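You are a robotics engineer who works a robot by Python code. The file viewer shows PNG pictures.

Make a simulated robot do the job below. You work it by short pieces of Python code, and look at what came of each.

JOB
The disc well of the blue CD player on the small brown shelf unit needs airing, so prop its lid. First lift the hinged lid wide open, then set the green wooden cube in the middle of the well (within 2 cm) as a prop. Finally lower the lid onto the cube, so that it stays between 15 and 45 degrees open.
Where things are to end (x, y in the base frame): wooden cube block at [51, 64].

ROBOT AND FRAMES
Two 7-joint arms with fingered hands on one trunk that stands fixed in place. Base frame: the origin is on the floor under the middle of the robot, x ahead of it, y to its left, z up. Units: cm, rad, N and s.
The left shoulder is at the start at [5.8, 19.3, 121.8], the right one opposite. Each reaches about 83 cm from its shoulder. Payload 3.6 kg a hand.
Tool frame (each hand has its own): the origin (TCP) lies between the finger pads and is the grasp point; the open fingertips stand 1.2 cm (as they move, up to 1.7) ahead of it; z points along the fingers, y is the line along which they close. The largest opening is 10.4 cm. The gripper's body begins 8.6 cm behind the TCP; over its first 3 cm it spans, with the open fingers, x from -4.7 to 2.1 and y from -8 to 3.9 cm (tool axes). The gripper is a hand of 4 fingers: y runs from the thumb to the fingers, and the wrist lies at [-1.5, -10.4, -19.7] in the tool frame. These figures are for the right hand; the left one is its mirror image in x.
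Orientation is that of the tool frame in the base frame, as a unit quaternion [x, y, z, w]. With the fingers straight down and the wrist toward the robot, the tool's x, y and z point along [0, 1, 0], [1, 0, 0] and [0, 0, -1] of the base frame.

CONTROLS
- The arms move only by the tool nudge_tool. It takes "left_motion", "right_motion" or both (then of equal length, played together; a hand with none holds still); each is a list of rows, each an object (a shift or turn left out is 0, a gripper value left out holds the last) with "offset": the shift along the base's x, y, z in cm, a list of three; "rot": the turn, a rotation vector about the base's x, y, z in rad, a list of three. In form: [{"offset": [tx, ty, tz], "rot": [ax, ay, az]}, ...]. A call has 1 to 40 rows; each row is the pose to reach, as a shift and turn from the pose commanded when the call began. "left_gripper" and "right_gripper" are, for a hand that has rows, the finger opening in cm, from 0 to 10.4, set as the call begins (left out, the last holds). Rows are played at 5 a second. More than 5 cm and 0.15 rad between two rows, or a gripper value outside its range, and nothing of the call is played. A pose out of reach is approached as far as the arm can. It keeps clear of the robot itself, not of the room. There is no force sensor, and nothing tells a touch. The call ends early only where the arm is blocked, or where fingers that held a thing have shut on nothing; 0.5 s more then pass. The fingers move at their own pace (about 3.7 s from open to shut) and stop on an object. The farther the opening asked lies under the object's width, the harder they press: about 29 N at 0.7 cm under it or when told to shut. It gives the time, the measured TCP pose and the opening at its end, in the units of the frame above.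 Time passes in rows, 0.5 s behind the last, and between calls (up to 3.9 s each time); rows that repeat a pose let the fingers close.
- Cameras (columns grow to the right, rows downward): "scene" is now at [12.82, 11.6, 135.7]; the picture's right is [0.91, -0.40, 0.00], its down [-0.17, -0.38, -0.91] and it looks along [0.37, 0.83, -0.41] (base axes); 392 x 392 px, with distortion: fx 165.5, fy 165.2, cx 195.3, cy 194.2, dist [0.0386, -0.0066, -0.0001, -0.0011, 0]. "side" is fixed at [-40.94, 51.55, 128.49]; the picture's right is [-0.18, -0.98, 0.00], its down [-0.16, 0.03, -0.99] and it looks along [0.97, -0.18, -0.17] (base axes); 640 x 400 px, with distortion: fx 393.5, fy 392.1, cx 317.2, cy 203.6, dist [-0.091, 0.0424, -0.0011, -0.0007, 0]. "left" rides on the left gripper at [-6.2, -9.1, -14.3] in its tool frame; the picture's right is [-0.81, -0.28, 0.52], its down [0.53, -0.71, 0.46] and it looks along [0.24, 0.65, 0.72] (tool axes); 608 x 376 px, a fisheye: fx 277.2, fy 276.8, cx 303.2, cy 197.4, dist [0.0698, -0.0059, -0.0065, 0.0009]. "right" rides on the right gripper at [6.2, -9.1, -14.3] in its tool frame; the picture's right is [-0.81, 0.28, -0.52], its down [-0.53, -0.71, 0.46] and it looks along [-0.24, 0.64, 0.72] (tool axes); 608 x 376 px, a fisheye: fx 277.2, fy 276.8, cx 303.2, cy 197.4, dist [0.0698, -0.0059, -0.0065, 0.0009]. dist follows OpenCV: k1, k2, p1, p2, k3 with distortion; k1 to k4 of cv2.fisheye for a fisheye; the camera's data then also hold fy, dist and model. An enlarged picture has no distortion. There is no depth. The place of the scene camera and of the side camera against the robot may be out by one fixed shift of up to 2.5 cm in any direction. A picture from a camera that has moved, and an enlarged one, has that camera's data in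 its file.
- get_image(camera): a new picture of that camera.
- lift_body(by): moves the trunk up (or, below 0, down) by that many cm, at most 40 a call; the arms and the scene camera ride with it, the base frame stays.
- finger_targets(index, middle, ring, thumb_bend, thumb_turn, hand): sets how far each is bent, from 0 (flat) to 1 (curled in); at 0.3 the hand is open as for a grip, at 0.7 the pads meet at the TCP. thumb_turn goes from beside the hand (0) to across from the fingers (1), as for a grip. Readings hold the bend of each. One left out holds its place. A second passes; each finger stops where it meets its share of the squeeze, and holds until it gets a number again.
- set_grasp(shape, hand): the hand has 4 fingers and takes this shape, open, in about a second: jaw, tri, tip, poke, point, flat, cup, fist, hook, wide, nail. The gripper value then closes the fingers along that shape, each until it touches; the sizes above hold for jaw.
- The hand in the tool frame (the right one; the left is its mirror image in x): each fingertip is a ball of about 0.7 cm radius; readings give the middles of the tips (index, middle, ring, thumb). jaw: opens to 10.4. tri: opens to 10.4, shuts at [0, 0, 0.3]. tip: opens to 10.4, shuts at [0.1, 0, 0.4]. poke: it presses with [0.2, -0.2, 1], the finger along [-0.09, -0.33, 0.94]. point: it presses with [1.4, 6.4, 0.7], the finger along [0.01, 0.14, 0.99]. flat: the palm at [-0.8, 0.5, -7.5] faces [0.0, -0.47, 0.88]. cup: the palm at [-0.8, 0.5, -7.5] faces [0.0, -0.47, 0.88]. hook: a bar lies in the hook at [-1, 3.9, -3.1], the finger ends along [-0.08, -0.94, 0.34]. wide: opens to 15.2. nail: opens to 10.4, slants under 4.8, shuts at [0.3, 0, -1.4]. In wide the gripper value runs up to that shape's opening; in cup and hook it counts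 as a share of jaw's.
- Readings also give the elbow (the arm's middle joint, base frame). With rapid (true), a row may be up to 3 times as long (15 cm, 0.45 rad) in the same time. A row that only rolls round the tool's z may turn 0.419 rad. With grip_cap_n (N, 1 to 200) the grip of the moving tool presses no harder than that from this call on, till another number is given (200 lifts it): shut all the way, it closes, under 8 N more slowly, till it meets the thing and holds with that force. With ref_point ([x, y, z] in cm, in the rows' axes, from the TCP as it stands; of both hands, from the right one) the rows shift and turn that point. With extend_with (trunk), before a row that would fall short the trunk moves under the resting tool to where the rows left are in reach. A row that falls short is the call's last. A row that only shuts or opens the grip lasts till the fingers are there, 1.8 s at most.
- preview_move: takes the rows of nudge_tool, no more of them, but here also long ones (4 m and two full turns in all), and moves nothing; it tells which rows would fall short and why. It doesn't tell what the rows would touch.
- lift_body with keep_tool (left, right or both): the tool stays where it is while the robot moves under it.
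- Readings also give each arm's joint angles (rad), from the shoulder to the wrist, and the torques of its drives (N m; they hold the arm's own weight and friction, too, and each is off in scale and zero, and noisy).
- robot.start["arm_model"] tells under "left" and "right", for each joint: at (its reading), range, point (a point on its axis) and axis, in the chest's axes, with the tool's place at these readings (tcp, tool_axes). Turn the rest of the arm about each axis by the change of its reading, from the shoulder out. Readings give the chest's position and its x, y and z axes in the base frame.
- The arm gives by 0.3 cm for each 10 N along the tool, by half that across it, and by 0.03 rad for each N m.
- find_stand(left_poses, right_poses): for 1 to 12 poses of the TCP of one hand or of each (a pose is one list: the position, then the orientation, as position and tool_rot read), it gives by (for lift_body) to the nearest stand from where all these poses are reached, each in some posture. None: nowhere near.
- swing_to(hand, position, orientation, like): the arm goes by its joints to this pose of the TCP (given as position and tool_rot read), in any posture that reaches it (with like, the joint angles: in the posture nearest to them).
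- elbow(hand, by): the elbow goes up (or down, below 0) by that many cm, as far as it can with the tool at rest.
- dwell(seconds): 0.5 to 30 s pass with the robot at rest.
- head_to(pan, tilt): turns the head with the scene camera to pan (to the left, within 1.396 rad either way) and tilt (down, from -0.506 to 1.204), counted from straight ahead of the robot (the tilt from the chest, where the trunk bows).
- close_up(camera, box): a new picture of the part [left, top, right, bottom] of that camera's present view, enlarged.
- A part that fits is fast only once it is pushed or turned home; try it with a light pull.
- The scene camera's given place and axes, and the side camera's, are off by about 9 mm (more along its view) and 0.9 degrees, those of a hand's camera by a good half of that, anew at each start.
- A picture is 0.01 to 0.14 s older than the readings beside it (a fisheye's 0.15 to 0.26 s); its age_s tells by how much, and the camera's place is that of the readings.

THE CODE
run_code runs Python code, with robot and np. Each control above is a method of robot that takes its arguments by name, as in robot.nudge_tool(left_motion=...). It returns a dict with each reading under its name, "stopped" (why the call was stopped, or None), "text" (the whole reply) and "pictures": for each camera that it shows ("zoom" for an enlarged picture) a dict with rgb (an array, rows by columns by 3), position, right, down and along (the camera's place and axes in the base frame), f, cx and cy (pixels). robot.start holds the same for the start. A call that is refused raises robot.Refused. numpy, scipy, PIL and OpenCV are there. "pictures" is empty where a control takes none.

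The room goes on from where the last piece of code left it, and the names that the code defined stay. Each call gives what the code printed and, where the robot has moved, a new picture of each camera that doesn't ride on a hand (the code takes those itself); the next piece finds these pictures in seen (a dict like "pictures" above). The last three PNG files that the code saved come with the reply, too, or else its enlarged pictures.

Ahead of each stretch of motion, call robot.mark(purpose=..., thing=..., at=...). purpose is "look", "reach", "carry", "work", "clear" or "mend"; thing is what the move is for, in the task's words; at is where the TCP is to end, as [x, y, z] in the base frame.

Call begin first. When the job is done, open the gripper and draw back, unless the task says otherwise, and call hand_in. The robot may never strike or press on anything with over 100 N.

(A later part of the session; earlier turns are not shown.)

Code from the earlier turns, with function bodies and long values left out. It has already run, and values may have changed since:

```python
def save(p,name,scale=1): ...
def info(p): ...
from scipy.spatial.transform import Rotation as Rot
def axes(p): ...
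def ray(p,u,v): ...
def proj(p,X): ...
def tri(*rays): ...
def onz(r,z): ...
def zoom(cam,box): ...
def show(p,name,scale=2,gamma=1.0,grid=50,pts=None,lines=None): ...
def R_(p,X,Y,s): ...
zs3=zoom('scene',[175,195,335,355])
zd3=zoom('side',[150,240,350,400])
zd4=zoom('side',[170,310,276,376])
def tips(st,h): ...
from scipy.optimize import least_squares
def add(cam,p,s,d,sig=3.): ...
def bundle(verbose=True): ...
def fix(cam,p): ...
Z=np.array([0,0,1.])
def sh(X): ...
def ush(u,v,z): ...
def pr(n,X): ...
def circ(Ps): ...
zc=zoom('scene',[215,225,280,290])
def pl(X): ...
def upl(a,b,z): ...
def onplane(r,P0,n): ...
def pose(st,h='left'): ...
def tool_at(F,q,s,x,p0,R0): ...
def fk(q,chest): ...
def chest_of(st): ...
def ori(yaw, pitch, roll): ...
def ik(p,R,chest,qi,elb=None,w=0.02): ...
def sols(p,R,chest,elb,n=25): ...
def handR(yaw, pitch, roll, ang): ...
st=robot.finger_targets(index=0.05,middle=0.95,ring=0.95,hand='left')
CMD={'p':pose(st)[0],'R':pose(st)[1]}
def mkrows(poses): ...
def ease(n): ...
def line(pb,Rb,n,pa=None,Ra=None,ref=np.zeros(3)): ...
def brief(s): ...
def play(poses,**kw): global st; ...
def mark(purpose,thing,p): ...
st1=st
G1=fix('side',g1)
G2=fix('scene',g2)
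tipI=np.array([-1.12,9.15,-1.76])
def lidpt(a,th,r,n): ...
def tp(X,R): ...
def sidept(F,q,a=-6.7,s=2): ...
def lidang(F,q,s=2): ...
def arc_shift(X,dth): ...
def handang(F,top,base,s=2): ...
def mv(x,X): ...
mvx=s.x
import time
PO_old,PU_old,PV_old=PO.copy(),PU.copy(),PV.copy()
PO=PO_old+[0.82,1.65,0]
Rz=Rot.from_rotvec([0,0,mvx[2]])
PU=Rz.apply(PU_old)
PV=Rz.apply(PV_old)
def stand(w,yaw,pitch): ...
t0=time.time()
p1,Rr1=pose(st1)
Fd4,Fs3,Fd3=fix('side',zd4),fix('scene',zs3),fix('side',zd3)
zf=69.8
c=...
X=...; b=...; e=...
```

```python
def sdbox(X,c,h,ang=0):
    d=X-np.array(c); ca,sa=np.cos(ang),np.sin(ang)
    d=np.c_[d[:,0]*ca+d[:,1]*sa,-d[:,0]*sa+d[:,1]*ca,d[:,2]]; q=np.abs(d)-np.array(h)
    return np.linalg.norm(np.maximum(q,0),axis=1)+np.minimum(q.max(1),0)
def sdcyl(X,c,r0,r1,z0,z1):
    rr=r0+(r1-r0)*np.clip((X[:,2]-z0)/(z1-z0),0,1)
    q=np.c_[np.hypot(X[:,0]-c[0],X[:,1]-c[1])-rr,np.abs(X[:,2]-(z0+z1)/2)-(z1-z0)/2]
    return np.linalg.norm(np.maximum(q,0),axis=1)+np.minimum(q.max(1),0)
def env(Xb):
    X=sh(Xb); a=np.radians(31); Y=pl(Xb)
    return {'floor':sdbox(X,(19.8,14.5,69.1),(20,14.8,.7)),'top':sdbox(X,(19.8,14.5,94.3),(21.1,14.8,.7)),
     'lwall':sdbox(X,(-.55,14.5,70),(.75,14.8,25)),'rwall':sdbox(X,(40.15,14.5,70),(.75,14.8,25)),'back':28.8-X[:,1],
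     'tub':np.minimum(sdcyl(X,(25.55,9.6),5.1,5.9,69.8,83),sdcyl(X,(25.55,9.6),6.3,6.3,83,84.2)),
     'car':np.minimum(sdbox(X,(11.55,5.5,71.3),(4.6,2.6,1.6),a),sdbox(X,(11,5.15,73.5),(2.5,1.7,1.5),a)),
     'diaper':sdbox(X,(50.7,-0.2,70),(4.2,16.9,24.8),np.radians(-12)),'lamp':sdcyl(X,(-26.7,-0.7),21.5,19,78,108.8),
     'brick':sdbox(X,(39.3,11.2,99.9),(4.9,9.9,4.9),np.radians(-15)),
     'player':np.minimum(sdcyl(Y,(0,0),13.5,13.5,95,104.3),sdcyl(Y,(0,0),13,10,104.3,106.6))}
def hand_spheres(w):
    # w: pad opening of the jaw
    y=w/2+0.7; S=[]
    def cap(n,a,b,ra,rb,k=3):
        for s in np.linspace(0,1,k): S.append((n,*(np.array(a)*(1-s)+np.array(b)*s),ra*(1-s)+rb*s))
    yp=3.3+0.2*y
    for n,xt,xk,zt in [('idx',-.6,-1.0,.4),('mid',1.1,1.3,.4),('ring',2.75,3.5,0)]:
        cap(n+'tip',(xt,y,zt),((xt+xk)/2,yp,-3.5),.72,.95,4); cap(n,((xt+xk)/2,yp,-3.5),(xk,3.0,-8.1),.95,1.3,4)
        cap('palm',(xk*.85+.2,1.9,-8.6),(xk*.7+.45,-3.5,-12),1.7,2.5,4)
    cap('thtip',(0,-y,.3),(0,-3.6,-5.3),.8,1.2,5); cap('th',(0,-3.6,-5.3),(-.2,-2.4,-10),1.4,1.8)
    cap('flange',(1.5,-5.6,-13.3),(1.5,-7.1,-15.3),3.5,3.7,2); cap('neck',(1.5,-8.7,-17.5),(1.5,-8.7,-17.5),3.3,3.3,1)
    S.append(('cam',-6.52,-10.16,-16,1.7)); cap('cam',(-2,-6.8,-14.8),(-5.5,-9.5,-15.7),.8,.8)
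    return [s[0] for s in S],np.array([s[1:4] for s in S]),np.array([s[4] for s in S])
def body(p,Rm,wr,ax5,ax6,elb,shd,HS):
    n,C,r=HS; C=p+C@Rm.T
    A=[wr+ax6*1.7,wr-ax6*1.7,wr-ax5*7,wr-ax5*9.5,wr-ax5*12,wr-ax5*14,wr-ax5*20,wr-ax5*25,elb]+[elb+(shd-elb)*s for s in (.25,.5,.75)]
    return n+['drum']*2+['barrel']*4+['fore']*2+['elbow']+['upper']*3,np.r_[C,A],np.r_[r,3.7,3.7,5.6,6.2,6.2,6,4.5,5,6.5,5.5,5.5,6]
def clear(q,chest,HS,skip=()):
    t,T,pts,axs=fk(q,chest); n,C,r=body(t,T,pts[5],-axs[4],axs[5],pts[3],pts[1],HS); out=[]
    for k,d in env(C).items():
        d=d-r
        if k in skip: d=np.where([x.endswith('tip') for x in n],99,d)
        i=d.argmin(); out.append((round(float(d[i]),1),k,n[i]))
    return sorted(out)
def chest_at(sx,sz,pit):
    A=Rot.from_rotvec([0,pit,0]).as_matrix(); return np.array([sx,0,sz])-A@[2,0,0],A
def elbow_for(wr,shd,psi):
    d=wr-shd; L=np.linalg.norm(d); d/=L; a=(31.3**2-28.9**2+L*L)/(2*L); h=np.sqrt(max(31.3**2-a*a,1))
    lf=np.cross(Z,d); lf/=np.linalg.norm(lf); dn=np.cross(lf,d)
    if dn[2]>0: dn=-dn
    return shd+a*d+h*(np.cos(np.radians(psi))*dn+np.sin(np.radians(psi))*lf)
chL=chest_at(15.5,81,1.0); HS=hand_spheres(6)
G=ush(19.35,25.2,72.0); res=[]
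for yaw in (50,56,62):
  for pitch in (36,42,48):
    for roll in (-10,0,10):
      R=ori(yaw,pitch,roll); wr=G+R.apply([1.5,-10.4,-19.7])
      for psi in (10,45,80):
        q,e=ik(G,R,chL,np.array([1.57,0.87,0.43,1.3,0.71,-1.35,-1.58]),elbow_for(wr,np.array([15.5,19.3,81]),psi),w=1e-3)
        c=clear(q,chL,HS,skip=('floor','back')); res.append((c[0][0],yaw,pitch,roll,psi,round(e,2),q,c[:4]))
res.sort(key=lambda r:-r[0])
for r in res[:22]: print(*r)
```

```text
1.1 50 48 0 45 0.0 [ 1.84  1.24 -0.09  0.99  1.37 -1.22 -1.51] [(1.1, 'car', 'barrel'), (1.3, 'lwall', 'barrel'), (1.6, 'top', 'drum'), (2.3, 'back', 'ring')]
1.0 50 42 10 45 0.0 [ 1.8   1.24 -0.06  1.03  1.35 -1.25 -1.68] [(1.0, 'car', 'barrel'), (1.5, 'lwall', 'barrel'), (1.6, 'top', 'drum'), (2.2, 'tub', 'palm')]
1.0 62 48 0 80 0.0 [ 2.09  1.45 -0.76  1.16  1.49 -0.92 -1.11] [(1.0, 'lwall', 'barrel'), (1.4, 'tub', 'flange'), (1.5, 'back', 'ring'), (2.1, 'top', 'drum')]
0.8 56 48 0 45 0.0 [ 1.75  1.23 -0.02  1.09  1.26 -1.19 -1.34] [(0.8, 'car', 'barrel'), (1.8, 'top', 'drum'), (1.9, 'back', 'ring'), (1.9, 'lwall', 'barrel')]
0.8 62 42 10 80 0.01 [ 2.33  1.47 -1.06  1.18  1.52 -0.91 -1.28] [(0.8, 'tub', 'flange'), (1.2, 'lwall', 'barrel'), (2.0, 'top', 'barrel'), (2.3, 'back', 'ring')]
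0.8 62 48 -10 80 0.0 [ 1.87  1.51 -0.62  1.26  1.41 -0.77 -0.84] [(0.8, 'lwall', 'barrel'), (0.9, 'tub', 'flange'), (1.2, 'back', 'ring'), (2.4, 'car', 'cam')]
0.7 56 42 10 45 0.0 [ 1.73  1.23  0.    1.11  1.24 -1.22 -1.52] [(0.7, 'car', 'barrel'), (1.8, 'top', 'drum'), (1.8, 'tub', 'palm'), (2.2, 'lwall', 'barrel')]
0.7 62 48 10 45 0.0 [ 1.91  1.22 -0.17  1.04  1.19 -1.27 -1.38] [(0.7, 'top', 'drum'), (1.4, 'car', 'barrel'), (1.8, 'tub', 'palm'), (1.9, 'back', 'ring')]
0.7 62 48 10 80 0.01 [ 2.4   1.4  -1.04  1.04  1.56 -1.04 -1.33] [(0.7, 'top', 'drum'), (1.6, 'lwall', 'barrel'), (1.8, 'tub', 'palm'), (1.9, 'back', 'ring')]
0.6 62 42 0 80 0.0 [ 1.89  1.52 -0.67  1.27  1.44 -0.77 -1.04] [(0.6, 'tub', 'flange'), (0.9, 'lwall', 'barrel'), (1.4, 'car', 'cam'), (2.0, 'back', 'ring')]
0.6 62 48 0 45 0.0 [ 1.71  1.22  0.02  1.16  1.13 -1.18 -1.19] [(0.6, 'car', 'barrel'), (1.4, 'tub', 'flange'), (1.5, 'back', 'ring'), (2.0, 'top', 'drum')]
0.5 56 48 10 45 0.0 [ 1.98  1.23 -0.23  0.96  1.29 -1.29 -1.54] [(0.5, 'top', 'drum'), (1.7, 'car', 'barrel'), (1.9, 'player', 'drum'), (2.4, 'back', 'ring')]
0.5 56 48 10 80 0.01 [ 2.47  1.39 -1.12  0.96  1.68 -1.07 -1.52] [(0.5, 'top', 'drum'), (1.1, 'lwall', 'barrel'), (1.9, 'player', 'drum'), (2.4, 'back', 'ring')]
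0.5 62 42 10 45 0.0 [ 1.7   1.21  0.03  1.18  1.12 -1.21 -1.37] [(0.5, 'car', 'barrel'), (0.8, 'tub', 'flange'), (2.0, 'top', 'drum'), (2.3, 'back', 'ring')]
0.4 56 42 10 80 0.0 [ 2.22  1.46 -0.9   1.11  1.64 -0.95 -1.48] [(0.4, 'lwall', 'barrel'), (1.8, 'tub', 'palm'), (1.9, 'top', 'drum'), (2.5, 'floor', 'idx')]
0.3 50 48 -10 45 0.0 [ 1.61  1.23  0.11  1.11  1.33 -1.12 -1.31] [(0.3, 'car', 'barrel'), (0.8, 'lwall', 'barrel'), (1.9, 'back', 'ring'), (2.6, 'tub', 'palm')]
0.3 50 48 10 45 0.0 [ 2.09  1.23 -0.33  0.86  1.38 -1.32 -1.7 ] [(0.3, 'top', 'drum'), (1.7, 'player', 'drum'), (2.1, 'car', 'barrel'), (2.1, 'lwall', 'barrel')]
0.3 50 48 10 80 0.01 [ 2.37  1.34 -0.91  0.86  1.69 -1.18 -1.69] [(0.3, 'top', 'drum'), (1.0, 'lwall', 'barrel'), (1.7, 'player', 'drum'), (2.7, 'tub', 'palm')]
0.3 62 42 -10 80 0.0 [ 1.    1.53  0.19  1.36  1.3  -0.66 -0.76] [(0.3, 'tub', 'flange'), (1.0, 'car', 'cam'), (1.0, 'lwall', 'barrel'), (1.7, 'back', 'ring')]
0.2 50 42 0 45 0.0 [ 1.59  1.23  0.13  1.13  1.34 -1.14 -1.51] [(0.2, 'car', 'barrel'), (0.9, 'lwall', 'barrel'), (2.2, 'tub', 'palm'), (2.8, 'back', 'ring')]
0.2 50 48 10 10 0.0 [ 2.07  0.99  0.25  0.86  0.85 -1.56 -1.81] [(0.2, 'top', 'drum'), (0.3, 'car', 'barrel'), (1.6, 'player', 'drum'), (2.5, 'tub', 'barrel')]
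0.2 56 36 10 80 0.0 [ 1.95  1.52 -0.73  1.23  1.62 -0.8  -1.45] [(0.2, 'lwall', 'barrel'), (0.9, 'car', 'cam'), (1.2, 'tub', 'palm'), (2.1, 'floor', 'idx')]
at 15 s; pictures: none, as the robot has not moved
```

```python
from scipy.optimize import differential_evolution, minimize
def shd_at(by): return np.array([np.interp(by,[-45,-40,-30,-20,0],[17,15.5,12.5,9.6,5.8]),19.3,np.interp(by,[-45,-40,-30,-20,0],[76,81,91.4,102,121.8])])
WR=np.array([1.5,-10.42,-19.7]); HA=np.array([0,.602,.799])
def geo(p,R,shd,psi):
    wr=p+R.apply(WR); elb=elbow_for(wr,shd,psi); f=(wr-elb); f/=np.linalg.norm(f)
    n=np.cross(elb-shd,f); n/=np.linalg.norm(n); f=Rot.from_rotvec(n*OFF5).apply(f)
    a6=np.cross(f,R.apply(HA)); a6/=np.linalg.norm(a6); return wr,f,a6,elb,shd
t,T,pts,axs=fk(np.array(st['left_joint angles']),chest_of(st)); f=pts[5]-pts[3]; f/=np.linalg.norm(f); n=np.cross(pts[3]-pts[1],f); n/=np.linalg.norm(n)
OFF5=np.arcsin(np.cross(f,-axs[4])@n); print(OFF5)
def clear2(p,R,shd,psi,HS,skip=('floor','back'),full=False):
    n,C,r=body(p,R.as_matrix(),*geo(p,R,shd,psi),HS); out=[]; tipm=np.array([x.endswith('tip') for x in n])
    for k,d in env(C).items():
        d=d-r
        if k in skip: d=np.where(tipm,99,d)
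        i=d.argmin(); out.append((float(d[i]),k,n[i]))
    out.sort()
    return [(round(a,1),b,c) for a,b,c in out[:5]] if full else out[0][0]
for rmax in (0,10,20):
  for by in (-40,-33):
    f=lambda x:-min(clear2(G,ori(*x[:3]),shd_at(by),x[3]+d,HS) for d in(-10,10))
    s=differential_evolution(f,[(50,70),(20,55),(-15,rmax),(-40,120)],maxiter=14,popsize=7,seed=1,polish=False)
    print(rmax,by,s.x,round(-s.fun,2),clear2(G,ori(*s.x[:3]),shd_at(by),s.x[3],HS,full=True),sh(G+ori(*s.x[:3]).apply(WR)))
```

```text
0.10081174604107984
0 -40 [63.14 49.69 -0.24 59.8 ] 1.25 [(1.3, 'back', 'ring'), (1.4, 'tub', 'flange'), (1.7, 'top', 'drum'), (1.9, 'lwall', 'barrel'), (2.4, 'car', 'barrel')] [13.06 10.9  87.97]
0 -33 [54.46 50.94 -5.15 38.53] 1.54 [(1.5, 'back', 'ring'), (1.6, 'top', 'drum'), (2.2, 'car', 'barrel'), (2.4, 'lwall', 'barrel'), (2.6, 'tub', 'palm')] [10.95 11.66 87.65]
10 -40 [63.08 49.09  3.23 61.94] 1.37 [(1.4, 'top', 'drum'), (1.4, 'back', 'ring'), (1.5, 'tub', 'flange'), (1.8, 'lwall', 'barrel'), (2.8, 'player', 'drum')] [13.05 11.23 88.25]
10 -33 [59.29 47.71  0.88 44.01] 1.68 [(1.7, 'back', 'ring'), (1.7, 'top', 'drum'), (1.9, 'tub', 'palm'), (2.4, 'car', 'barrel'), (2.7, 'lwall', 'barrel')] [12.25 10.98 87.69]
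20 -40 [62.98 47.46  5.87 59.48] 1.37 [(1.4, 'tub', 'flange'), (1.4, 'top', 'drum'), (1.7, 'back', 'ring'), (2.1, 'lwall', 'barrel'), (2.5, 'car', 'barrel')] [13.17 11.17 88.25]
20 -33 [56.75 40.52 13.69 47.95] 1.58 [(1.6, 'tub', 'palm'), (1.6, 'top', 'drum'), (2.2, 'floor', 'idx'), (2.4, 'lwall', 'barrel'), (2.8, 'car', 'barrel')] [12.32 11.04 87.78]
at 15 s; pictures: none, as the robot has not moved
```

```python
for by in (-36,-33,-30,-28):
    R=ori(58,47,0); print(by,np.linalg.norm(G+R.apply(WR)-shd_at(by)).round(1),[(psi,round(clear2(G,R,shd_at(by),psi,HS),1)) for psi in (0,15,25,35,45,55,65,75,90)])
BY=-31; SH=shd_at(BY)
def with_cube(HS,r=2.9): return HS[0]+['cubetip'],np.r_[HS[1],[[0.2,0,0.6]]],np.r_[HS[2],r]
HC=with_cube(HS)
vs=[22,19,16,13,10,7,4,1,-2.5,-6.5]; prev=np.array([19.35,72.2,58,47]); path=[(25.2,*prev)]
for v in vs:
    def f(x):
        c=min(clear2(ush(x[0],v,x[1]),ori(x[2],x[3],0),SH,psi,HC,skip=('floor','back') if v>17 else()) for psi in (33,55))
        return -min(c,3.2)+0.03*(x[0]-prev[0])**2+0.02*(x[1]-prev[1])**2+0.006*(x[2]-prev[2])**2+0.006*(x[3]-prev[3])**2+(0.5*max(0,min(76,72.2+0.45*(25.2-v))-x[1])**2)
    s=minimize(f,prev,method='Nelder-Mead',options={'initial_simplex':prev+np.r_[np.zeros((1,4)),np.diag([-1.5,1.5,3,-4])],'maxfev':250})
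    prev=s.x; path.append((v,*prev)); p=ush(prev[0],v,prev[1]); R=ori(prev[2],prev[3],0)
    print(v,prev,clear2(p,R,SH,44,HC,skip=(),full=True),np.linalg.norm(p+R.apply(WR)-SH).round(1))
```

```text
-36 54.1 [(0, 0.0), (15, -0.1), (25, 0.1), (35, 0.7), (45, 1.5), (55, 1.4), (65, 0.8), (75, 0.4), (90, 0.2)]
-33 54.6 [(0, 0.9), (15, 0.8), (25, 1.1), (35, 1.5), (45, 1.8), (55, 1.6), (65, 1.0), (75, 0.6), (90, -0.2)]
-30 55.3 [(0, 1.6), (15, 1.7), (25, 1.8), (35, 1.8), (45, 1.8), (55, 1.8), (65, 1.2), (75, 0.6), (90, -0.8)]
-28 55.8 [(0, 1.6), (15, 1.7), (25, 1.8), (35, 1.8), (45, 1.8), (55, 1.7), (65, 1.0), (75, 0.2), (90, -1.2)]
22 [18.27 73.34 57.13 48.09] [(0.3, 'floor', 'cubetip'), (0.4, 'tub', 'palm'), (0.5, 'top', 'drum'), (1.2, 'lwall', 'barrel'), (1.9, 'player', 'drum')] 52.4
19 [14.72 74.8  62.58 43.32] [(0.2, 'tub', 'idx'), (0.3, 'top', 'drum'), (0.7, 'lwall', 'barrel'), (1.8, 'player', 'drum'), (1.8, 'floor', 'cubetip')] 47.9
16 [11.5  75.65 65.46 34.42] [(1.8, 'tub', 'idx'), (1.8, 'lwall', 'drum'), (1.9, 'top', 'drum'), (2.8, 'floor', 'cubetip'), (3.6, 'car', 'th')] 43.3
13 [ 9.72 76.55 68.48 31.15] [(3.2, 'tub', 'mid'), (3.2, 'car', 'th'), (3.2, 'lwall', 'drum'), (3.6, 'top', 'drum'), (3.7, 'floor', 'cubetip')] 39.8
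10 [ 8.16 79.2  68.62 29.46] [(3.2, 'car', 'cubetip'), (3.2, 'top', 'flange'), (3.7, 'lwall', 'thtip'), (4.7, 'lamp', 'barrel'), (5.1, 'tub', 'mid')] 37.1
7 [ 8.54 80.91 67.33 25.47] [(3.2, 'car', 'cubetip'), (3.2, 'top', 'palm'), (4.0, 'lwall', 'thtip'), (5.5, 'tub', 'midtip'), (5.8, 'player', 'palm')] 33.7
4 [ 8.53 81.18 67.35 25.46] [(3.2, 'car', 'cubetip'), (4.0, 'lwall', 'thtip'), (4.1, 'top', 'palm'), (6.6, 'player', 'ring'), (6.6, 'tub', 'midtip')] 31.0
1 [ 8.53 81.18 67.35 25.46] [(3.4, 'car', 'cubetip'), (4.0, 'lwall', 'thtip'), (5.2, 'top', 'ring'), (8.1, 'tub', 'ringtip'), (8.2, 'player', 'ring')] 28.3
-2.5 [ 8.53 81.18 67.35 25.46] [(4.7, 'car', 'cubetip'), (5.1, 'lwall', 'thtip'), (7.1, 'top', 'ring'), (8.5, 'floor', 'cubetip'), (9.8, 'lamp', 'thtip')] 25.3
-6.5 [ 8.53 81.18 67.35 25.46] [(6.9, 'lwall', 'cubetip'), (7.5, 'car', 'cubetip'), (9.3, 'top', 'ringtip'), (9.7, 'floor', 'cubetip'), (10.4, 'lamp', 'thtip')] 22.1
at 15 s; pictures: none, as the robot has not moved
```

```python
BY=-30; SH=shd_at(BY)
CUBE=np.array([19.35,25.6,71.8]); CANG=np.radians(21)
def dists(x,HS,psis,cube_obst):
    p=ush(*x[:3]); R=ori(*x[3:6]); n,C,r=HS; n=list(n); C=p+R.apply(C)
    for psi in psis:
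        n2,C2,r2=body(p,R.as_matrix(),*geo(p,R,SH,psi),([],np.zeros((0,3)),np.zeros(0))); n+=n2[:7]; C=np.r_[C,C2[:7]]; r=np.r_[r,r2[:7]]
    X=sh(C); a=np.radians(31)
    D={'floor':sdbox(X,(19.8,14.5,69.1),(20,14.8,.7))+1.5,'top':sdbox(X,(19.8,14.5,94.3),(21.1,14.8,.7)),'lwall':sdbox(X,(-.55,14.5,70),(.75,14.8,25)),'back':28.8-X[:,1]+1,
     'tub':np.minimum(sdcyl(X,(25.55,9.6),5.1,5.9,69.8,83),sdcyl(X,(25.55,9.6),6.3,6.3,83,84.2)),
     'car':np.minimum(sdbox(X,(11.55,5.5,71.3),(4.6,2.6,1.6),a),sdbox(X,(11,5.15,73.5),(2.5,1.7,1.5),a))}
    if cube_obst: D['cube']=sdbox(X,CUBE,(2,2,2),CANG)+1.5
    return {k:float((d-r).min()) for k,d in D.items()}
SC=np.array([1,1,1,.33,.33,.33])
def optpath(x0,HS,cube_obst,psis=(20,50),it=25):
    N=len(x0)
    def res(z):
        X=np.r_[x0[:1],z.reshape(-1,6),x0[-1:]]; r=[]
        for x in X[1:-1]: r.append(np.maximum(0,3.3-np.array(list(dists(x,HS,psis,cube_obst).values())))**2)
        return np.r_[np.ravel(r),(0.6*np.diff(X,2,axis=0)*SC).ravel(),(0.05*np.diff(X,axis=0)*SC).ravel(),0.02*X[:,5]]
    m=len(res(x0[1:-1].ravel())); nk=7 if cube_obst else 6; S=np.zeros((m,(N-2)*6),bool)
    rowi=np.r_[np.repeat(np.arange(1,N-1),nk),np.repeat(np.arange(1,N-1),6),np.repeat(np.arange(0,N-1),6),np.arange(N)]
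    coli=np.repeat(np.arange(1,N-1),6); S=np.abs(rowi[:,None]-coli[None])<=1
    s=least_squares(res,x0[1:-1].ravel(),jac_sparsity=S,x_scale=np.tile(1/SC,N-2),max_nfev=it,diff_step=1e-4)
    return np.r_[x0[:1],s.x.reshape(-1,6),x0[-1:]]
key=np.array([[8,-6,82,55,35,0],[8.5,7,81,67,26,0],[10,16,77,68,31,0],[14,22,75.5,66,37,0],[17.7,24,74.5,60,42,0],[19.35,25.1,72.2,58,47,0]],float)
s_=np.r_[0,np.cumsum(np.linalg.norm(np.diff(key,axis=0)*SC,axis=1))]
x0=np.array([[np.interp(t,s_,key[:,j]) for j in range(6)] for t in np.linspace(0,s_[-1],20)])
t0=time.time(); XP=optpath(x0,HS,True,it=40); print(time.time()-t0)
for x in XP:
    w=ush(*x[:3])+ori(*x[3:]).apply(WR); print(x,{k:round(v,1) for k,v in dists(x,HS,(20,50),True).items()},np.linalg.norm(w-SH).round(1))
```

```text
12.54344129562378
[ 8. -6. 82. 55. 35.  0.] {'floor': 13.3, 'top': 8.3, 'lwall': 6.6, 'back': 32.9, 'tub': 12.5, 'car': 9.5, 'cube': 30.4} 28.1
[ 7.94 -3.52 82.15 56.88 30.35 -0.16] {'floor': 12.7, 'top': 6.9, 'lwall': 4.7, 'back': 30.5, 'tub': 11.0, 'car': 7.7, 'cube': 28.2} 28.5
[ 7.89 -1.06 82.32 58.77 25.74 -0.22] {'floor': 12.6, 'top': 5.7, 'lwall': 3.5, 'back': 28.1, 'tub': 9.7, 'car': 6.6, 'cube': 26.0} 29.2
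[ 7.85  1.38 82.5  60.67 21.19 -0.08] {'floor': 12.8, 'top': 4.8, 'lwall': 3.2, 'back': 25.7, 'tub': 8.7, 'car': 6.1, 'cube': 23.8} 30.0
[ 7.81  3.79 82.7  62.58 16.75  0.37] {'floor': 13.0, 'top': 4.1, 'lwall': 3.2, 'back': 23.4, 'tub': 7.7, 'car': 6.3, 'cube': 21.7} 31.1
[ 7.78  6.14 82.91 64.5  12.47  1.19] {'floor': 13.1, 'top': 3.9, 'lwall': 3.2, 'back': 21.1, 'tub': 6.6, 'car': 6.5, 'cube': 19.7} 32.3
[ 7.75  8.44 83.13 66.4   8.41  2.45] {'floor': 13.3, 'top': 3.8, 'lwall': 3.2, 'back': 18.8, 'tub': 5.8, 'car': 6.7, 'cube': 17.9} 33.8
[ 7.7  10.66 83.34 68.27  4.63  4.18] {'floor': 12.1, 'top': 3.7, 'lwall': 3.2, 'back': 16.5, 'tub': 5.2, 'car': 6.5, 'cube': 16.3} 35.3
[ 7.62 12.8  83.51 70.1   1.22  6.35] {'floor': 10.4, 'top': 4.1, 'lwall': 3.2, 'back': 14.3, 'tub': 4.4, 'car': 6.1, 'cube': 15.0} 36.9
[ 7.51 14.81 83.61 71.88 -1.75  8.92] {'floor': 9.2, 'top': 4.3, 'lwall': 3.1, 'back': 12.2, 'tub': 4.0, 'car': 5.7, 'cube': 13.9} 38.6
[ 7.38 16.69 83.61 73.56 -4.16 11.77] {'floor': 8.4, 'top': 4.5, 'lwall': 3.1, 'back': 10.2, 'tub': 3.8, 'car': 5.4, 'cube': 12.9} 40.2
[ 7.26 18.38 83.49 75.07 -5.89 14.78] {'floor': 8.2, 'top': 4.1, 'lwall': 3.1, 'back': 8.4, 'tub': 3.9, 'car': 4.8, 'cube': 11.8} 41.7
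[ 7.23 19.84 83.21 76.21 -6.75 17.84] {'floor': 8.3, 'top': 3.6, 'lwall': 3.1, 'back': 6.9, 'tub': 4.1, 'car': 4.1, 'cube': 10.8} 43.0
[ 7.4  21.06 82.75 76.63 -6.58 20.73] {'floor': 7.8, 'top': 3.3, 'lwall': 3.4, 'back': 5.6, 'tub': 4.2, 'car': 3.6, 'cube': 9.9} 44.2
[ 7.97 22.05 82.05 76.   -5.02 23.08] {'floor': 7.4, 'top': 3.1, 'lwall': 3.3, 'back': 4.7, 'tub': 4.0, 'car': 3.2, 'cube': 8.8} 45.2
[ 9.25 22.96 81.03 74.04 -1.33 24.18] {'floor': 7.2, 'top': 2.8, 'lwall': 2.9, 'back': 3.9, 'tub': 3.3, 'car': 2.8, 'cube': 7.2} 46.1
[11.48 24.02 79.46 70.48  5.74 22.88] {'floor': 7.0, 'top': 2.4, 'lwall': 2.4, 'back': 3.0, 'tub': 2.5, 'car': 2.4, 'cube': 4.9} 47.6
[14.86 25.02 77.07 64.25 17.35 18.19] {'floor': 6.3, 'top': 2.2, 'lwall': 1.9, 'back': 2.2, 'tub': 1.9, 'car': 2.3, 'cube': 2.3} 50.0
[18.96 25.61 73.66 55.9  33.3  11.12] {'floor': 3.3, 'top': 1.8, 'lwall': 1.9, 'back': 1.6, 'tub': 1.5, 'car': 1.7, 'cube': 1.6} 53.9
[19.35 25.1  72.2  58.   47.    0.  ] {'floor': 2.5, 'top': 1.6, 'lwall': 2.1, 'back': 1.2, 'tub': 1.8, 'car': 2.0, 'cube': 2.1} 55.2
at 15 s; pictures: none, as the robot has not moved
```

```python
from scipy.interpolate import PchipInterpolator, CubicSpline
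def spl(key,n=None,ts=None):
    key=np.array(key,float); s_=np.r_[0,np.cumsum(np.linalg.norm(np.diff(key,axis=0)*SC,axis=1))]
    return PchipInterpolator(s_/s_[-1],key)(np.linspace(0,1,n) if ts is None else ts)
KEY=np.array([[8,-6,82.3,55,33,0],[8,4,82,62,22,0],[8.3,14,81,68,16,2],[10.3,20.7,79.3,69,17,6],[14.3,23.9,77,65,25,7],[18.2,25.0,74.8,57.5,34,5],[19.2,25.1,73.3,57,41,3],[19.35,25.1,72.2,58,46,1]],float)
for x in spl(KEY,26):
    w=ush(*x[:3])+ori(*x[3:]).apply(WR); print(x,{k:round(v,1) for k,v in dists(x,HS,(20,50),True).items()},sh(w))
def psi_of(pts):
    shd,elb,wr=pts[1],pts[3],pts[5]; d=wr-shd; d/=np.linalg.norm(d); lf=np.cross(Z,d); lf/=np.linalg.norm(lf); dn=np.cross(lf,d); dn*=-np.sign(dn[2])
    return np.degrees(np.arctan2((elb-shd)@lf,(elb-shd)@dn))
chN=chest_of(st); qn=np.array(st['left_joint angles'])
RS=ori(*KEY[0,3:]); pS=ush(*KEY[0,:3])+[0,0,30]
for psi0 in (20,45):
    q,e=ik(pS,RS,chN,np.array([0.3,0.8,0.5,2.2,0.8,-1.2,-1.2]),elbow_for(pS+RS.apply(WR),shd_at(0),psi0),w=1e-3); print('stage',q,e,fk(q,chN)[2][3])
    for by in (-10,-20,-30):
        c=chest_at(*shd_at(by)[[0,2]],0.41-by*0.017); q,e=ik(pS+[0,0,by],RS,c,q); print(by,q,round(e,2),psi_of(fk(q,c)[2]).round(),fk(q,c)[2][3],clear(q,c,HS)[:2])
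    for i,x in enumerate(spl(KEY,26)):
        q,e=ik(ush(*x[:3]),ori(*x[3:]),c,q)
        if i%5==0: print('  ',q,round(e,2),psi_of(fk(q,c)[2]).round(),clear(q,c,HS,('floor','back'))[:3])
```

```text
[ 8.  -6.  82.3 55.  33.   0. ] {'floor': 13.6, 'top': 8.2, 'lwall': 6.6, 'back': 33.0, 'tub': 12.5, 'car': 9.6, 'cube': 30.5} [  0.47 -23.28  94.29]
[ 8.   -4.33 82.29 56.24 30.78  0.  ] {'floor': 13.0, 'top': 7.3, 'lwall': 5.3, 'back': 31.3, 'tub': 11.5, 'car': 8.4, 'cube': 28.9} [  0.93 -22.21  93.66]
[ 8.   -2.65 82.26 57.46 28.67  0.  ] {'floor': 12.6, 'top': 6.4, 'lwall': 4.2, 'back': 29.6, 'tub': 10.5, 'car': 7.3, 'cube': 27.4} [  1.4  -21.07  93.02]
[ 8.   -0.96 82.21 58.66 26.71  0.  ] {'floor': 12.5, 'top': 5.6, 'lwall': 3.5, 'back': 28.0, 'tub': 9.6, 'car': 6.4, 'cube': 25.8} [  1.87 -19.86  92.4 ]
[ 8.    0.74 82.14 59.84 24.91  0.  ] {'floor': 12.4, 'top': 4.9, 'lwall': 3.4, 'back': 26.3, 'tub': 8.8, 'car': 5.9, 'cube': 24.3} [  2.34 -18.58  91.8 ]
[ 8.    2.46 82.07 60.99 23.29  0.  ] {'floor': 12.3, 'top': 4.3, 'lwall': 3.4, 'back': 24.6, 'tub': 8.1, 'car': 5.6, 'cube': 22.7} [  2.81 -17.23  91.23]
[ 8.    4.19 81.99 62.12 21.85  0.  ] {'floor': 12.3, 'top': 4.0, 'lwall': 3.4, 'back': 22.8, 'tub': 7.3, 'car': 5.6, 'cube': 21.0} [  3.26 -15.82  90.72]
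[ 8.01  5.94 81.89 63.34 20.43  0.11] {'floor': 12.2, 'top': 3.6, 'lwall': 3.4, 'back': 21.1, 'tub': 6.5, 'car': 5.5, 'cube': 19.4} [  3.76 -14.36  90.19]
[ 8.04  7.72 81.75 64.62 19.    0.36] {'floor': 12.0, 'top': 3.4, 'lwall': 3.5, 'back': 19.3, 'tub': 5.9, 'car': 5.5, 'cube': 17.8} [  4.32 -12.84  89.64]
[ 8.09  9.51 81.57 65.85 17.7   0.73] {'floor': 11.8, 'top': 3.2, 'lwall': 3.5, 'back': 17.5, 'tub': 5.4, 'car': 5.7, 'cube': 16.2} [  4.88 -11.27  89.12]
[ 8.16 11.29 81.37 66.92 16.69  1.19] {'floor': 11.6, 'top': 3.4, 'lwall': 3.6, 'back': 15.7, 'tub': 4.8, 'car': 5.8, 'cube': 14.7} [ 5.39 -9.64 88.67]
[ 8.25 13.05 81.14 67.72 16.09  1.71] {'floor': 11.3, 'top': 3.3, 'lwall': 3.7, 'back': 13.9, 'tub': 4.2, 'car': 5.9, 'cube': 13.3} [ 5.8  -7.95 88.34]
[ 8.38 14.8  80.87 68.18 16.01  2.31] {'floor': 10.5, 'top': 3.1, 'lwall': 3.2, 'back': 12.1, 'tub': 3.8, 'car': 5.9, 'cube': 12.0} [ 6.1  -6.2  88.15]
[ 8.73 16.64 80.51 68.53 16.15  3.38] {'floor': 9.7, 'top': 2.5, 'lwall': 2.3, 'back': 10.3, 'tub': 3.5, 'car': 5.8, 'cube': 10.5} [ 6.59 -4.29 88.02]
[ 9.27 18.44 80.07 68.81 16.41  4.63] {'floor': 9.2, 'top': 1.8, 'lwall': 2.0, 'back': 8.4, 'tub': 3.3, 'car': 4.8, 'cube': 9.1} [ 7.25 -2.39 87.87]
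[ 9.94 20.03 79.57 68.98 16.77  5.67] {'floor': 8.9, 'top': 1.8, 'lwall': 2.2, 'back': 6.8, 'tub': 3.3, 'car': 3.6, 'cube': 7.8} [ 7.97 -0.69 87.67]
[10.7  21.27 79.03 68.87 17.45  6.21] {'floor': 8.2, 'top': 2.1, 'lwall': 1.8, 'back': 5.6, 'tub': 3.2, 'car': 2.6, 'cube': 6.6} [ 8.67  0.68 87.43]
[11.81 22.37 78.37 67.97 19.5   6.61] {'floor': 7.7, 'top': 2.1, 'lwall': 1.4, 'back': 4.4, 'tub': 2.9, 'car': 2.2, 'cube': 5.1} [ 9.33  2.13 87.49]
[13.1  23.28 77.66 66.52 22.34  6.9 ] {'floor': 7.5, 'top': 1.9, 'lwall': 1.1, 'back': 3.5, 'tub': 2.6, 'car': 2.2, 'cube': 3.7} [ 9.95  3.57 87.69]
[14.36 23.92 76.97 64.92 25.13  7.  ] {'floor': 6.8, 'top': 1.7, 'lwall': 1.1, 'back': 2.9, 'tub': 2.2, 'car': 2.3, 'cube': 2.8} [10.49  4.8  87.83]
[15.64 24.38 76.32 62.55 27.62  6.71] {'floor': 6.2, 'top': 1.6, 'lwall': 1.2, 'back': 2.5, 'tub': 1.9, 'car': 2.4, 'cube': 2.2} [10.82  5.87 87.85]
[16.93 24.75 75.68 59.66 30.24  6.04] {'floor': 5.6, 'top': 1.5, 'lwall': 1.2, 'back': 2.2, 'tub': 1.6, 'car': 2.4, 'cube': 1.6} [11.04  6.96 87.84]
[18.01 24.97 74.97 57.68 33.25  5.19] {'floor': 5.0, 'top': 1.5, 'lwall': 1.3, 'back': 2.0, 'tub': 1.4, 'car': 2.1, 'cube': 1.0} [11.34  7.96 87.81]
[18.79 25.07 74.12 57.16 37.15  4.17] {'floor': 4.2, 'top': 1.4, 'lwall': 1.7, 'back': 1.7, 'tub': 1.3, 'car': 2.0, 'cube': 1.5} [11.76  8.88 87.81]
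[19.23 25.1  73.16 57.02 41.64  2.78] {'floor': 3.3, 'top': 1.5, 'lwall': 2.0, 'back': 1.5, 'tub': 1.4, 'car': 2.0, 'cube': 2.0} [11.91  9.85 87.75]
[19.35 25.1  72.2  58.   46.    1.  ] {'floor': 2.4, 'top': 1.7, 'lwall': 2.2, 'back': 1.3, 'tub': 1.7, 'car': 1.9, 'cube': 2.1} [12.03 10.61 87.54]
stage [ 0.24  0.64  1.26  2.34  1.11 -1.61 -1.25] 6.353264013427691e-05 [ 2.63 40.   98.59]
-10 [ 0.3   0.63  1.35  2.36  1.19 -1.57 -1.25] 0.0 23.0 [ 1.88 39.83 88.99] [(6.4, 'player', 'ringtip'), (7.6, 'top', 'idxtip')]
-20 [ 0.37  0.6   1.44  2.37  1.26 -1.53 -1.25] 0.0 26.0 [ 1.06 39.37 79.54] [(2.9, 'top', 'ringtip'), (6.4, 'player', 'ringtip')]
-30 [ 0.43  0.58  1.57  2.38  1.37 -1.51 -1.27] 0.0 28.0 [ 1.01 38.78 69.75] [(6.6, 'lwall', 'thtip'), (8.2, 'top', 'ringtip')]
   [ 0.43  0.58  1.57  2.38  1.37 -1.51 -1.27] 0.0 28.0 [(6.6, 'lwall', 'thtip'), (8.2, 'top', 'ringtip'), (9.6, 'car', 'idxtip')]
   [ 0.52  0.62  1.31  2.25  1.05 -1.25 -1.34] 0.0 31.0 [(3.4, 'lwall', 'thtip'), (4.3, 'top', 'ring'), (5.6, 'car', 'idxtip')]
   [ 0.66  0.72  1.05  2.02  0.78 -1.02 -1.36] 0.0 33.0 [(3.4, 'top', 'palm'), (3.6, 'lwall', 'thtip'), (4.8, 'tub', 'idx')]
   [ 0.84  0.91  0.76  1.67  0.71 -0.87 -1.36] 0.0 38.0 [(2.0, 'top', 'drum'), (2.4, 'lwall', 'drum'), (3.3, 'tub', 'mid')]
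   [ 1.15  1.03  0.41  1.35  0.93 -0.89 -1.44] 0.0 43.0 [(1.7, 'lwall', 'barrel'), (1.9, 'top', 'drum'), (1.9, 'tub', 'palm')]
   [ 1.51  1.    0.18  1.03  1.05 -1.05 -1.46] 0.0 36.0 [(1.7, 'tub', 'palm'), (1.8, 'top', 'drum'), (2.1, 'back', 'ring')]
stage [-0.25  0.74  1.37  2.34  1.23 -1.23 -1.09] 6.888497655961132e-05 [ -6.74  42.28 104.68]
-10 [-0.18  0.69  1.45  2.36  1.3  -1.18 -1.11] 0.0 48.0 [-7.39 41.39 95.64] [(6.4, 'player', 'ringtip'), (7.6, 'top', 'idxtip')]
-20 [-0.12  0.64  1.53  2.37  1.37 -1.12 -1.14] 0.0 51.0 [-8.05 40.23 86.81] [(2.9, 'top', 'ringtip'), (6.4, 'player', 'ringtip')]
-30 [-0.05  0.57  1.63  2.38  1.49 -1.08 -1.21] 0.0 54.0 [-7.95 38.48 77.45] [(6.6, 'lwall', 'thtip'), (8.2, 'top', 'ringtip')]
   [-0.05  0.57  1.63  2.38  1.49 -1.08 -1.21] 0.0 54.0 [(6.6, 'lwall', 'thtip'), (8.2, 'top', 'ringtip'), (9.6, 'car', 'idxtip')]
   [ 0.06  0.7   1.38  2.25  1.11 -0.89 -1.13] 0.0 55.0 [(3.4, 'lwall', 'thtip'), (4.3, 'top', 'ring'), (5.6, 'car', 'idxtip')]
   [ 0.22  0.88  1.12  2.02  0.77 -0.76 -1.02] 0.0 57.0 [(3.4, 'top', 'palm'), (3.6, 'lwall', 'thtip'), (4.5, 'lamp', 'barrel')]
   [ 0.36  1.16  0.84  1.67  0.71 -0.62 -0.94] 0.0 67.0 [(1.4, 'top', 'drum'), (1.8, 'lwall', 'barrel'), (2.7, 'lamp', 'barrel')]
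   [ 0.33  1.54  0.52  1.35  1.25 -0.38 -1.01] 0.0 93.0 [(-0.9, 'top', 'barrel'), (-0.2, 'lwall', 'barrel'), (1.9, 'tub', 'palm')]
   [-0.13  1.8   0.7   1.03  2.3  -0.42 -1.56] 0.0 111.0 [(-3.1, 'top', 'barrel'), (-0.7, 'player', 'barrel'), (0.8, 'lwall', 'barrel')]
at 15 s; pictures: none, as the robot has not moved
```

```python
KEY[0]=[8,-7,82.3,54,34,0]
RS=ori(*KEY[0,3:]); pS=ush(*KEY[0,:3])+[0,0,30]
qS,e=ik(pS,RS,chN,np.array([0.3,0.8,0.5,2.2,0.8,-1.2,-1.2]),elbow_for(pS+RS.apply(WR),shd_at(0),12),w=1e-3); print(qS,e,pS)
pB=CMD['p']-PV*11+[0,0,-1]; RB=handR(52,12,0,45)
qB,e=ik(pB,RB,chN,qn); print(qB,e)
HF=(HS[0]+['I','T'],np.r_[HS[1],[tipI,[0,-5.9,0.2]]],np.r_[HS[2],.8,.9])
for s in np.linspace(0,1,11):
    q=qB+(qS-qB)*s; t,T,pts,_=fk(q,chN); print(round(s,1),sh(t),'idx',pl(t+T@tipI),'elb',pts[3],clear(q,chN,HF)[:3])
```

```text
[ 0.37  0.6   1.27  2.35  1.1  -1.75 -1.29] 6.0684770078967245e-05 [ 30.94  53.02 112.3 ]
[ 0.25  2.26 -0.21  2.13  0.56 -1.33  0.59] 1.5814758005482036e-05
0.0 [ 12.77   4.17 118.53] idx [  1.36  -8.61 116.34] elb [ 11.56  43.6  140.62] [(8.9, 'player', 'I'), (16.2, 'brick', 'idx'), (18.0, 'back', 'I')]
0.1 [ 15.72   2.9  116.63] idx [  3.17 -12.09 114.12] elb [ 10.84  46.27 136.79] [(7.1, 'player', 'I'), (12.7, 'brick', 'I'), (18.3, 'top', 'I')]
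0.2 [ 18.08   1.59 115.84] idx [  4.43 -15.39 113.22] elb [ 10.1   48.31 132.59] [(8.0, 'player', 'idxtip'), (9.9, 'brick', 'I'), (17.4, 'top', 'I')]
0.3 [ 19.62   0.36 115.88] idx [  4.99 -18.19 113.33] elb [  9.36  49.69 128.14] [(8.7, 'brick', 'I'), (9.2, 'player', 'idxtip'), (17.0, 'lamp', 'elbow')]
0.4 [ 20.21  -0.69 116.39] idx [  4.79 -20.32 114.1 ] elb [  8.65  50.37 123.5 ] [(9.0, 'brick', 'I'), (10.7, 'player', 'idxtip'), (12.9, 'lamp', 'elbow')]
0.5 [ 19.82  -1.57 117.02] idx [  3.81 -21.7  115.1 ] elb [  7.97  50.32 118.77] [(9.7, 'lamp', 'elbow'), (10.3, 'brick', 'I'), (11.7, 'player', 'idxtip')]
0.6 [ 18.51  -2.35 117.42] idx [  2.06 -22.37 115.94] elb [  7.35  49.53 114.07] [(8.1, 'lamp', 'elbow'), (11.9, 'brick', 'I'), (12.4, 'player', 'idxtip')]
0.7 [ 16.43  -3.13 117.29] idx [ -0.35 -22.5  116.29] elb [  6.8  48.  109.5] [(8.8, 'lamp', 'elbow'), (12.6, 'player', 'idxtip'), (13.4, 'brick', 'I')]
0.8 [ 13.8   -4.05 116.45] idx [ -3.28 -22.32 115.88] elb [  6.33  45.74 105.16] [(10.2, 'lamp', 'fore'), (12.2, 'player', 'idxtip'), (15.0, 'brick', 'I')]
0.9 [ 10.89  -5.29 114.79] idx [ -6.58 -22.12 114.58] elb [  5.94  42.78 101.19] [(11.6, 'player', 'idxtip'), (12.2, 'lamp', 'fore'), (16.7, 'brick', 'I')]
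1.0 [  8.   -7.  112.3] idx [-10.06 -22.2  112.36] elb [ 5.63 39.18 97.68] [(10.3, 'lamp', 'T'), (11.3, 'player', 'idxtip'), (17.0, 'top', 'idxtip')]
at 15 s; pictures: none, as the robot has not moved
```

```python
ps=line(pB,RB,7,ref=tipI)
r=robot.preview_move(left_motion=mkrows(ps)); print(r['text'])
mark('clear','lid of the blue CD player',pB); play(ps)
e1=zoom('side',[125,155,269,245]); show(fix('side',e1),'a.png',2,0.7,grid=0)
```

```text
every row is in reach
left fingertips at the last pose, as now bent (base frame): [[50.6, 57.0, 116.0], [41.8, 52.8, 120.2], [41.9, 52.5, 121.8], [36.3, 57.1, 119.3]]
t 17.1 stopped None pos [42.23, 57.49, 118.49] w 13.77 bend [0.04, 0.95, 0.95, 0.3, 0.97]
 q [0.262, 2.248, -0.208, 2.135, 0.557, -1.342, 0.572] tau [8.56, 8.63, 4.73, -1.8, -0.94, -0.51, -0.02] elb [11.53, 43.89, 139.93] chest [3.93, -0.04, 122.58]
 err [ 0.03 -0.05 -0.04] [ 0.02  0.19 -0.1 ]
at 17 s; pictures: scene, side, a.png
```

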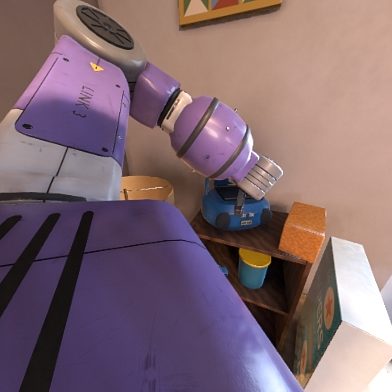

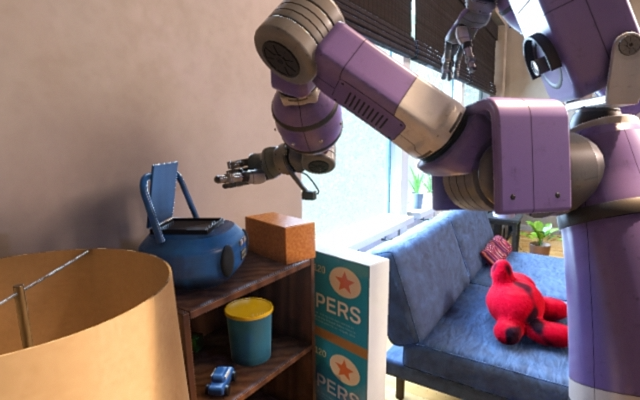

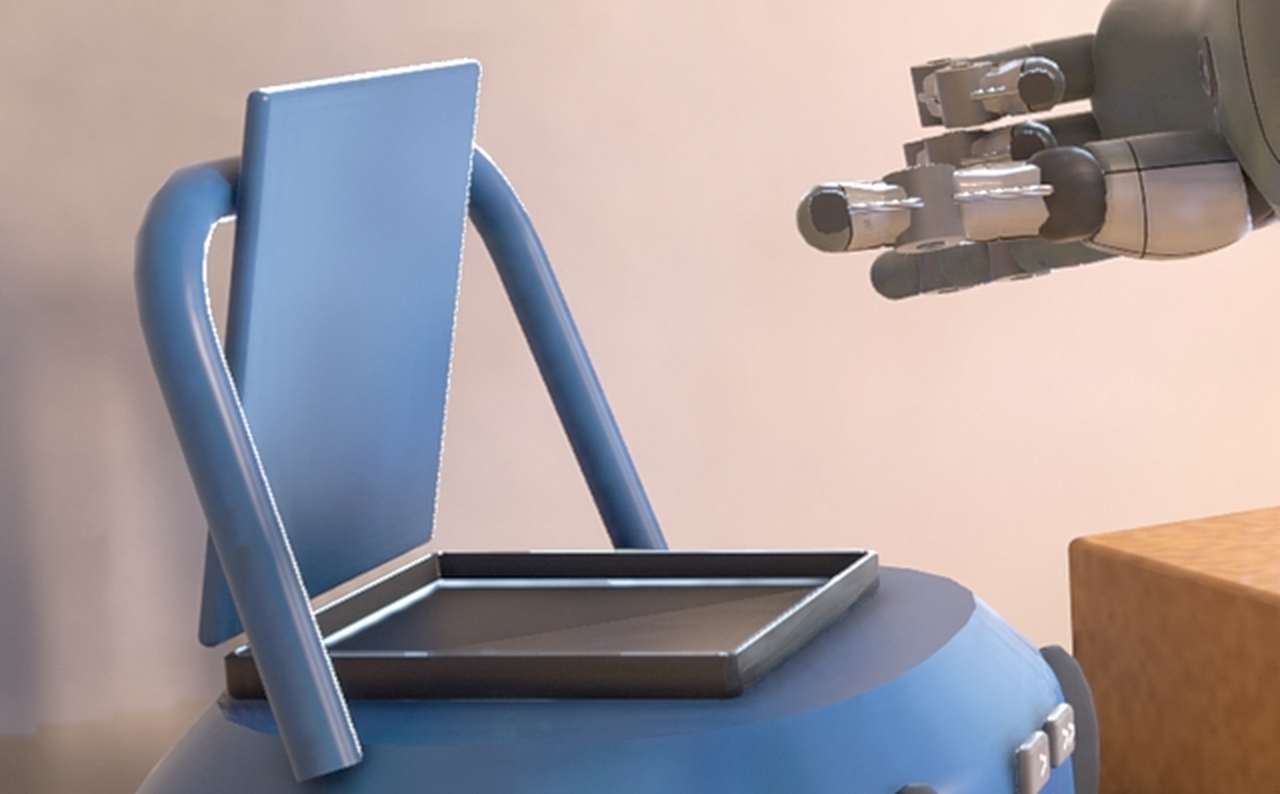

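```python
def sync(s,p=None,R=None):
    global st
    st=s
    if p is None or s['stopped'] is not None: CMD['p'],CMD['R']=pose(s)
    else: CMD['p'],CMD['R']=p,R
    brief(s)
mark('reach','green wooden cube',pS)
sync(robot.swing_to(hand='left',position=[float(x) for x in pS],orientation=[float(x) for x in RS.as_quat()],like=[float(x) for x in qS]),pS,RS)
print(sh(tips(st,'left')))
```

```text
t 20.4 stopped None pos [30.98, 53.03, 112.35] w 13.76 bend [0.04, 0.95, 0.95, 0.3, 0.97]
 q [-0.702, 0.756, 1.532, 2.351, 1.34, -0.911, -0.997] tau [-2.07, 4.34, 5.47, 0.64, -0.18, 0.5, 0.07] elb [-12.8, 42.65, 112.91] chest [3.81, -0.02, 122.68]
 err [0.04 0.01 0.05] [-0.13 -0.01 -0.05]
[[ 17.32  -7.72 112.51]
 [  7.33 -10.73 115.76]
 [  7.03 -10.31 117.37]
 [  2.14  -7.76 112.33]]
at 20 s; pictures: scene, side
```

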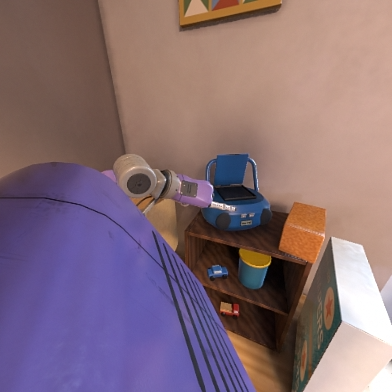

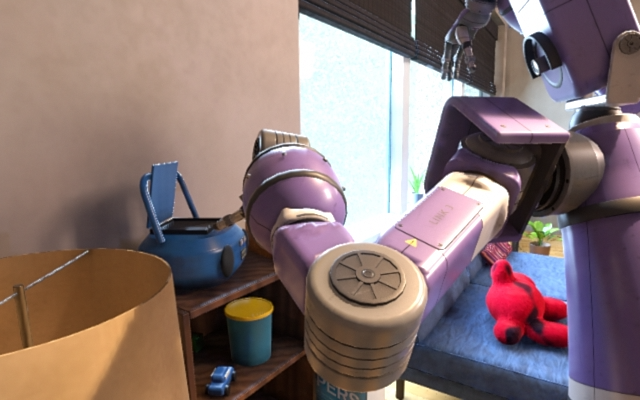

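```python
def status(HSx=None,skip=('floor','back')):
    q=np.array(st['left_joint angles']); c=chest_of(st); print(' psi',psi_of(fk(q,c)[2]).round(),'tcp',sh(pose(st)[0]),clear(q,c,HS if HSx is None else HSx,skip)[:5])
status()
mark('reach','green wooden cube',pS-[0,0,30])
sync(robot.elbow(hand='left',by=-15.5),pS,RS); status()
print(st['text'][:300])
```

```text
psi 66.0 tcp [  8.02  -6.96 112.35] [(11.4, 'player', 'idxtip'), (12.2, 'lamp', 'thtip'), (16.9, 'top', 'idxtip'), (18.1, 'lwall', 'thtip'), (22.8, 'brick', 'idxtip')]
t 22.3 stopped None pos [31.06, 53.04, 112.19] w 13.76 bend [0.04, 0.95, 0.95, 0.3, 0.97]
 q [0.419, 0.59, 1.269, 2.351, 1.091, -1.794, -1.316] tau [2.29, 8.9, 1.01, 1.92, 0.12, 0.52, 0.08] elb [6.67, 39.03, 97.64] chest [4.09, -0.1, 122.49]
 err [ 0.12  0.02 -0.11] [-0.11  0.06 -0.18]
 psi 9.0 tcp [  8.07  -6.89 112.19] [(11.2, 'player', 'idxtip'), (12.5, 'lamp', 'thtip'), (16.8, 'top', 'idxtip'), (18.1, 'lwall', 'thtip'), (22.5, 'brick', 'idxtip')]
t: 22.3
left_position: [31.06, 53.04, 112.19]
left_tool_rot: [0.788, 0.4, 0.418, -0.212]
left_width: 13.76
left_shape: fingers
left_bend: [0.04, 0.95, 0.95, 0.3, 0.97]
left_fingertips: [[-1.11, 9.07, -1.9], [0.8, -1.26, -4.91], [2.39, -1.49, -5.43], [0.06, -5.93, 0.11]]
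left_joint angles: [0.419, 0.
at 22 s; pictures: scene, side
```

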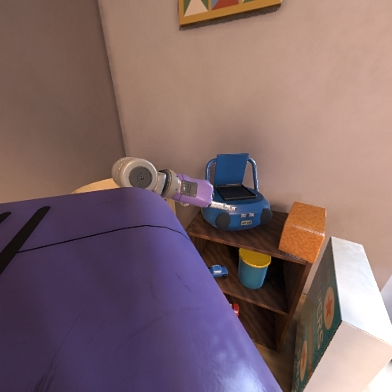

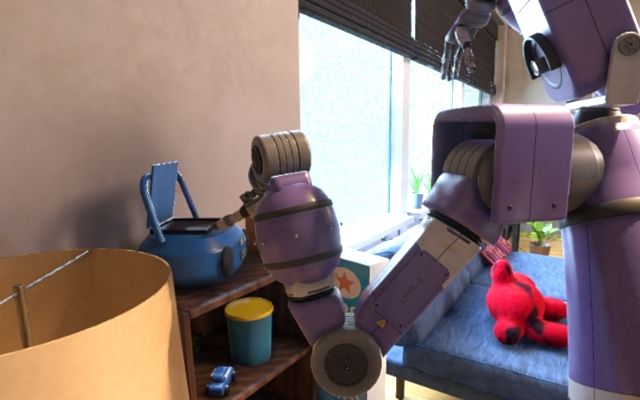

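```python
sync(robot.lift_body(by=-12)); status(); print(st['chest axes'],st['right_position'],st['right_joint angles'],st['right_elbow'])
dev=np.linalg.norm(pose(st)[0][:2]-pS[:2]); devr=np.linalg.norm(np.array(st['right_position'])[:2]-[45.4,1.8]); print(dev,devr)
if st['stopped'] is None and dev<0.6 and devr<2 and st['left_joint angles'][5]>-1.85 and st['left_joint angles'][3]<2.41:
    sync(robot.lift_body(by=-18)); status(); print(st['chest axes'],st['right_position'],st['right_joint angles'],st['right_elbow'])
e3=robot.get_image(camera='left')['pictures']['left']; show(fix('left',e3),'c.png',2,0.6,grid=0)
```

```text
t 24.3 stopped None pos [30.94, 52.99, 100.37] w 13.76 bend [0.04, 0.95, 0.95, 0.3, 0.97]
 q [0.052, 0.656, 1.454, 2.37, 1.311, -1.424, -1.18] tau [-0.55, 7.18, 3.18, 1.3, -0.04, 0.62, 0.0] elb [-3.02, 40.55, 89.7] chest [6.61, 0.07, 110.78]
 err [0. 0. 0.] [0. 0. 0.]
 psi 34.0 tcp [  8.02  -7.01 100.37] [(6.9, 'top', 'idxtip'), (7.3, 'player', 'ringtip'), (8.8, 'lwall', 'thtip'), (10.9, 'lamp', 'barrel'), (20.8, 'tub', 'idxtip')]
[[0.8401, 0.0, -0.5425], [0.0, 1.0, 0.0001], [0.5425, -0.0001, 0.8401]] [45.35, 1.67, 130.22] [2.883, 0.164, -1.154, 1.25, 1.52, -2.007, 1.094] [30.61, -21.63, 131.94]
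0.026130652254024625 0.13928388277184028
t 27.0 stopped None pos [30.93, 53.03, 82.44] w 13.76 bend [0.04, 0.95, 0.95, 0.3, 0.97]
 q [-0.11, 0.564, 1.644, 2.386, 1.508, -1.222, -1.23] tau [-3.11, 5.06, 4.03, 1.01, 0.03, 0.61, 0.01] elb [-6.6, 38.38, 75.26] chest [10.93, -0.02, 92.78]
 err [0. 0. 0.] [0. 0. 0.]
 psi 47.0 tcp [ 7.99 -6.99 82.44] [(7.3, 'lwall', 'thtip'), (8.9, 'top', 'ringtip'), (9.7, 'lamp', 'thtip'), (10.5, 'car', 'idxtip'), (12.3, 'player', 'ringtip')]
[[0.7379, 0.0, -0.6749], [0.0, 1.0, 0.0], [0.6749, 0.0, 0.7379]] [50.06, 1.69, 107.81] [2.96, 0.185, -1.161, 1.312, 1.562, -2.011, 1.147] [36.75, -22.32, 111.28]
at 27 s; pictures: scene, side, c.png
```

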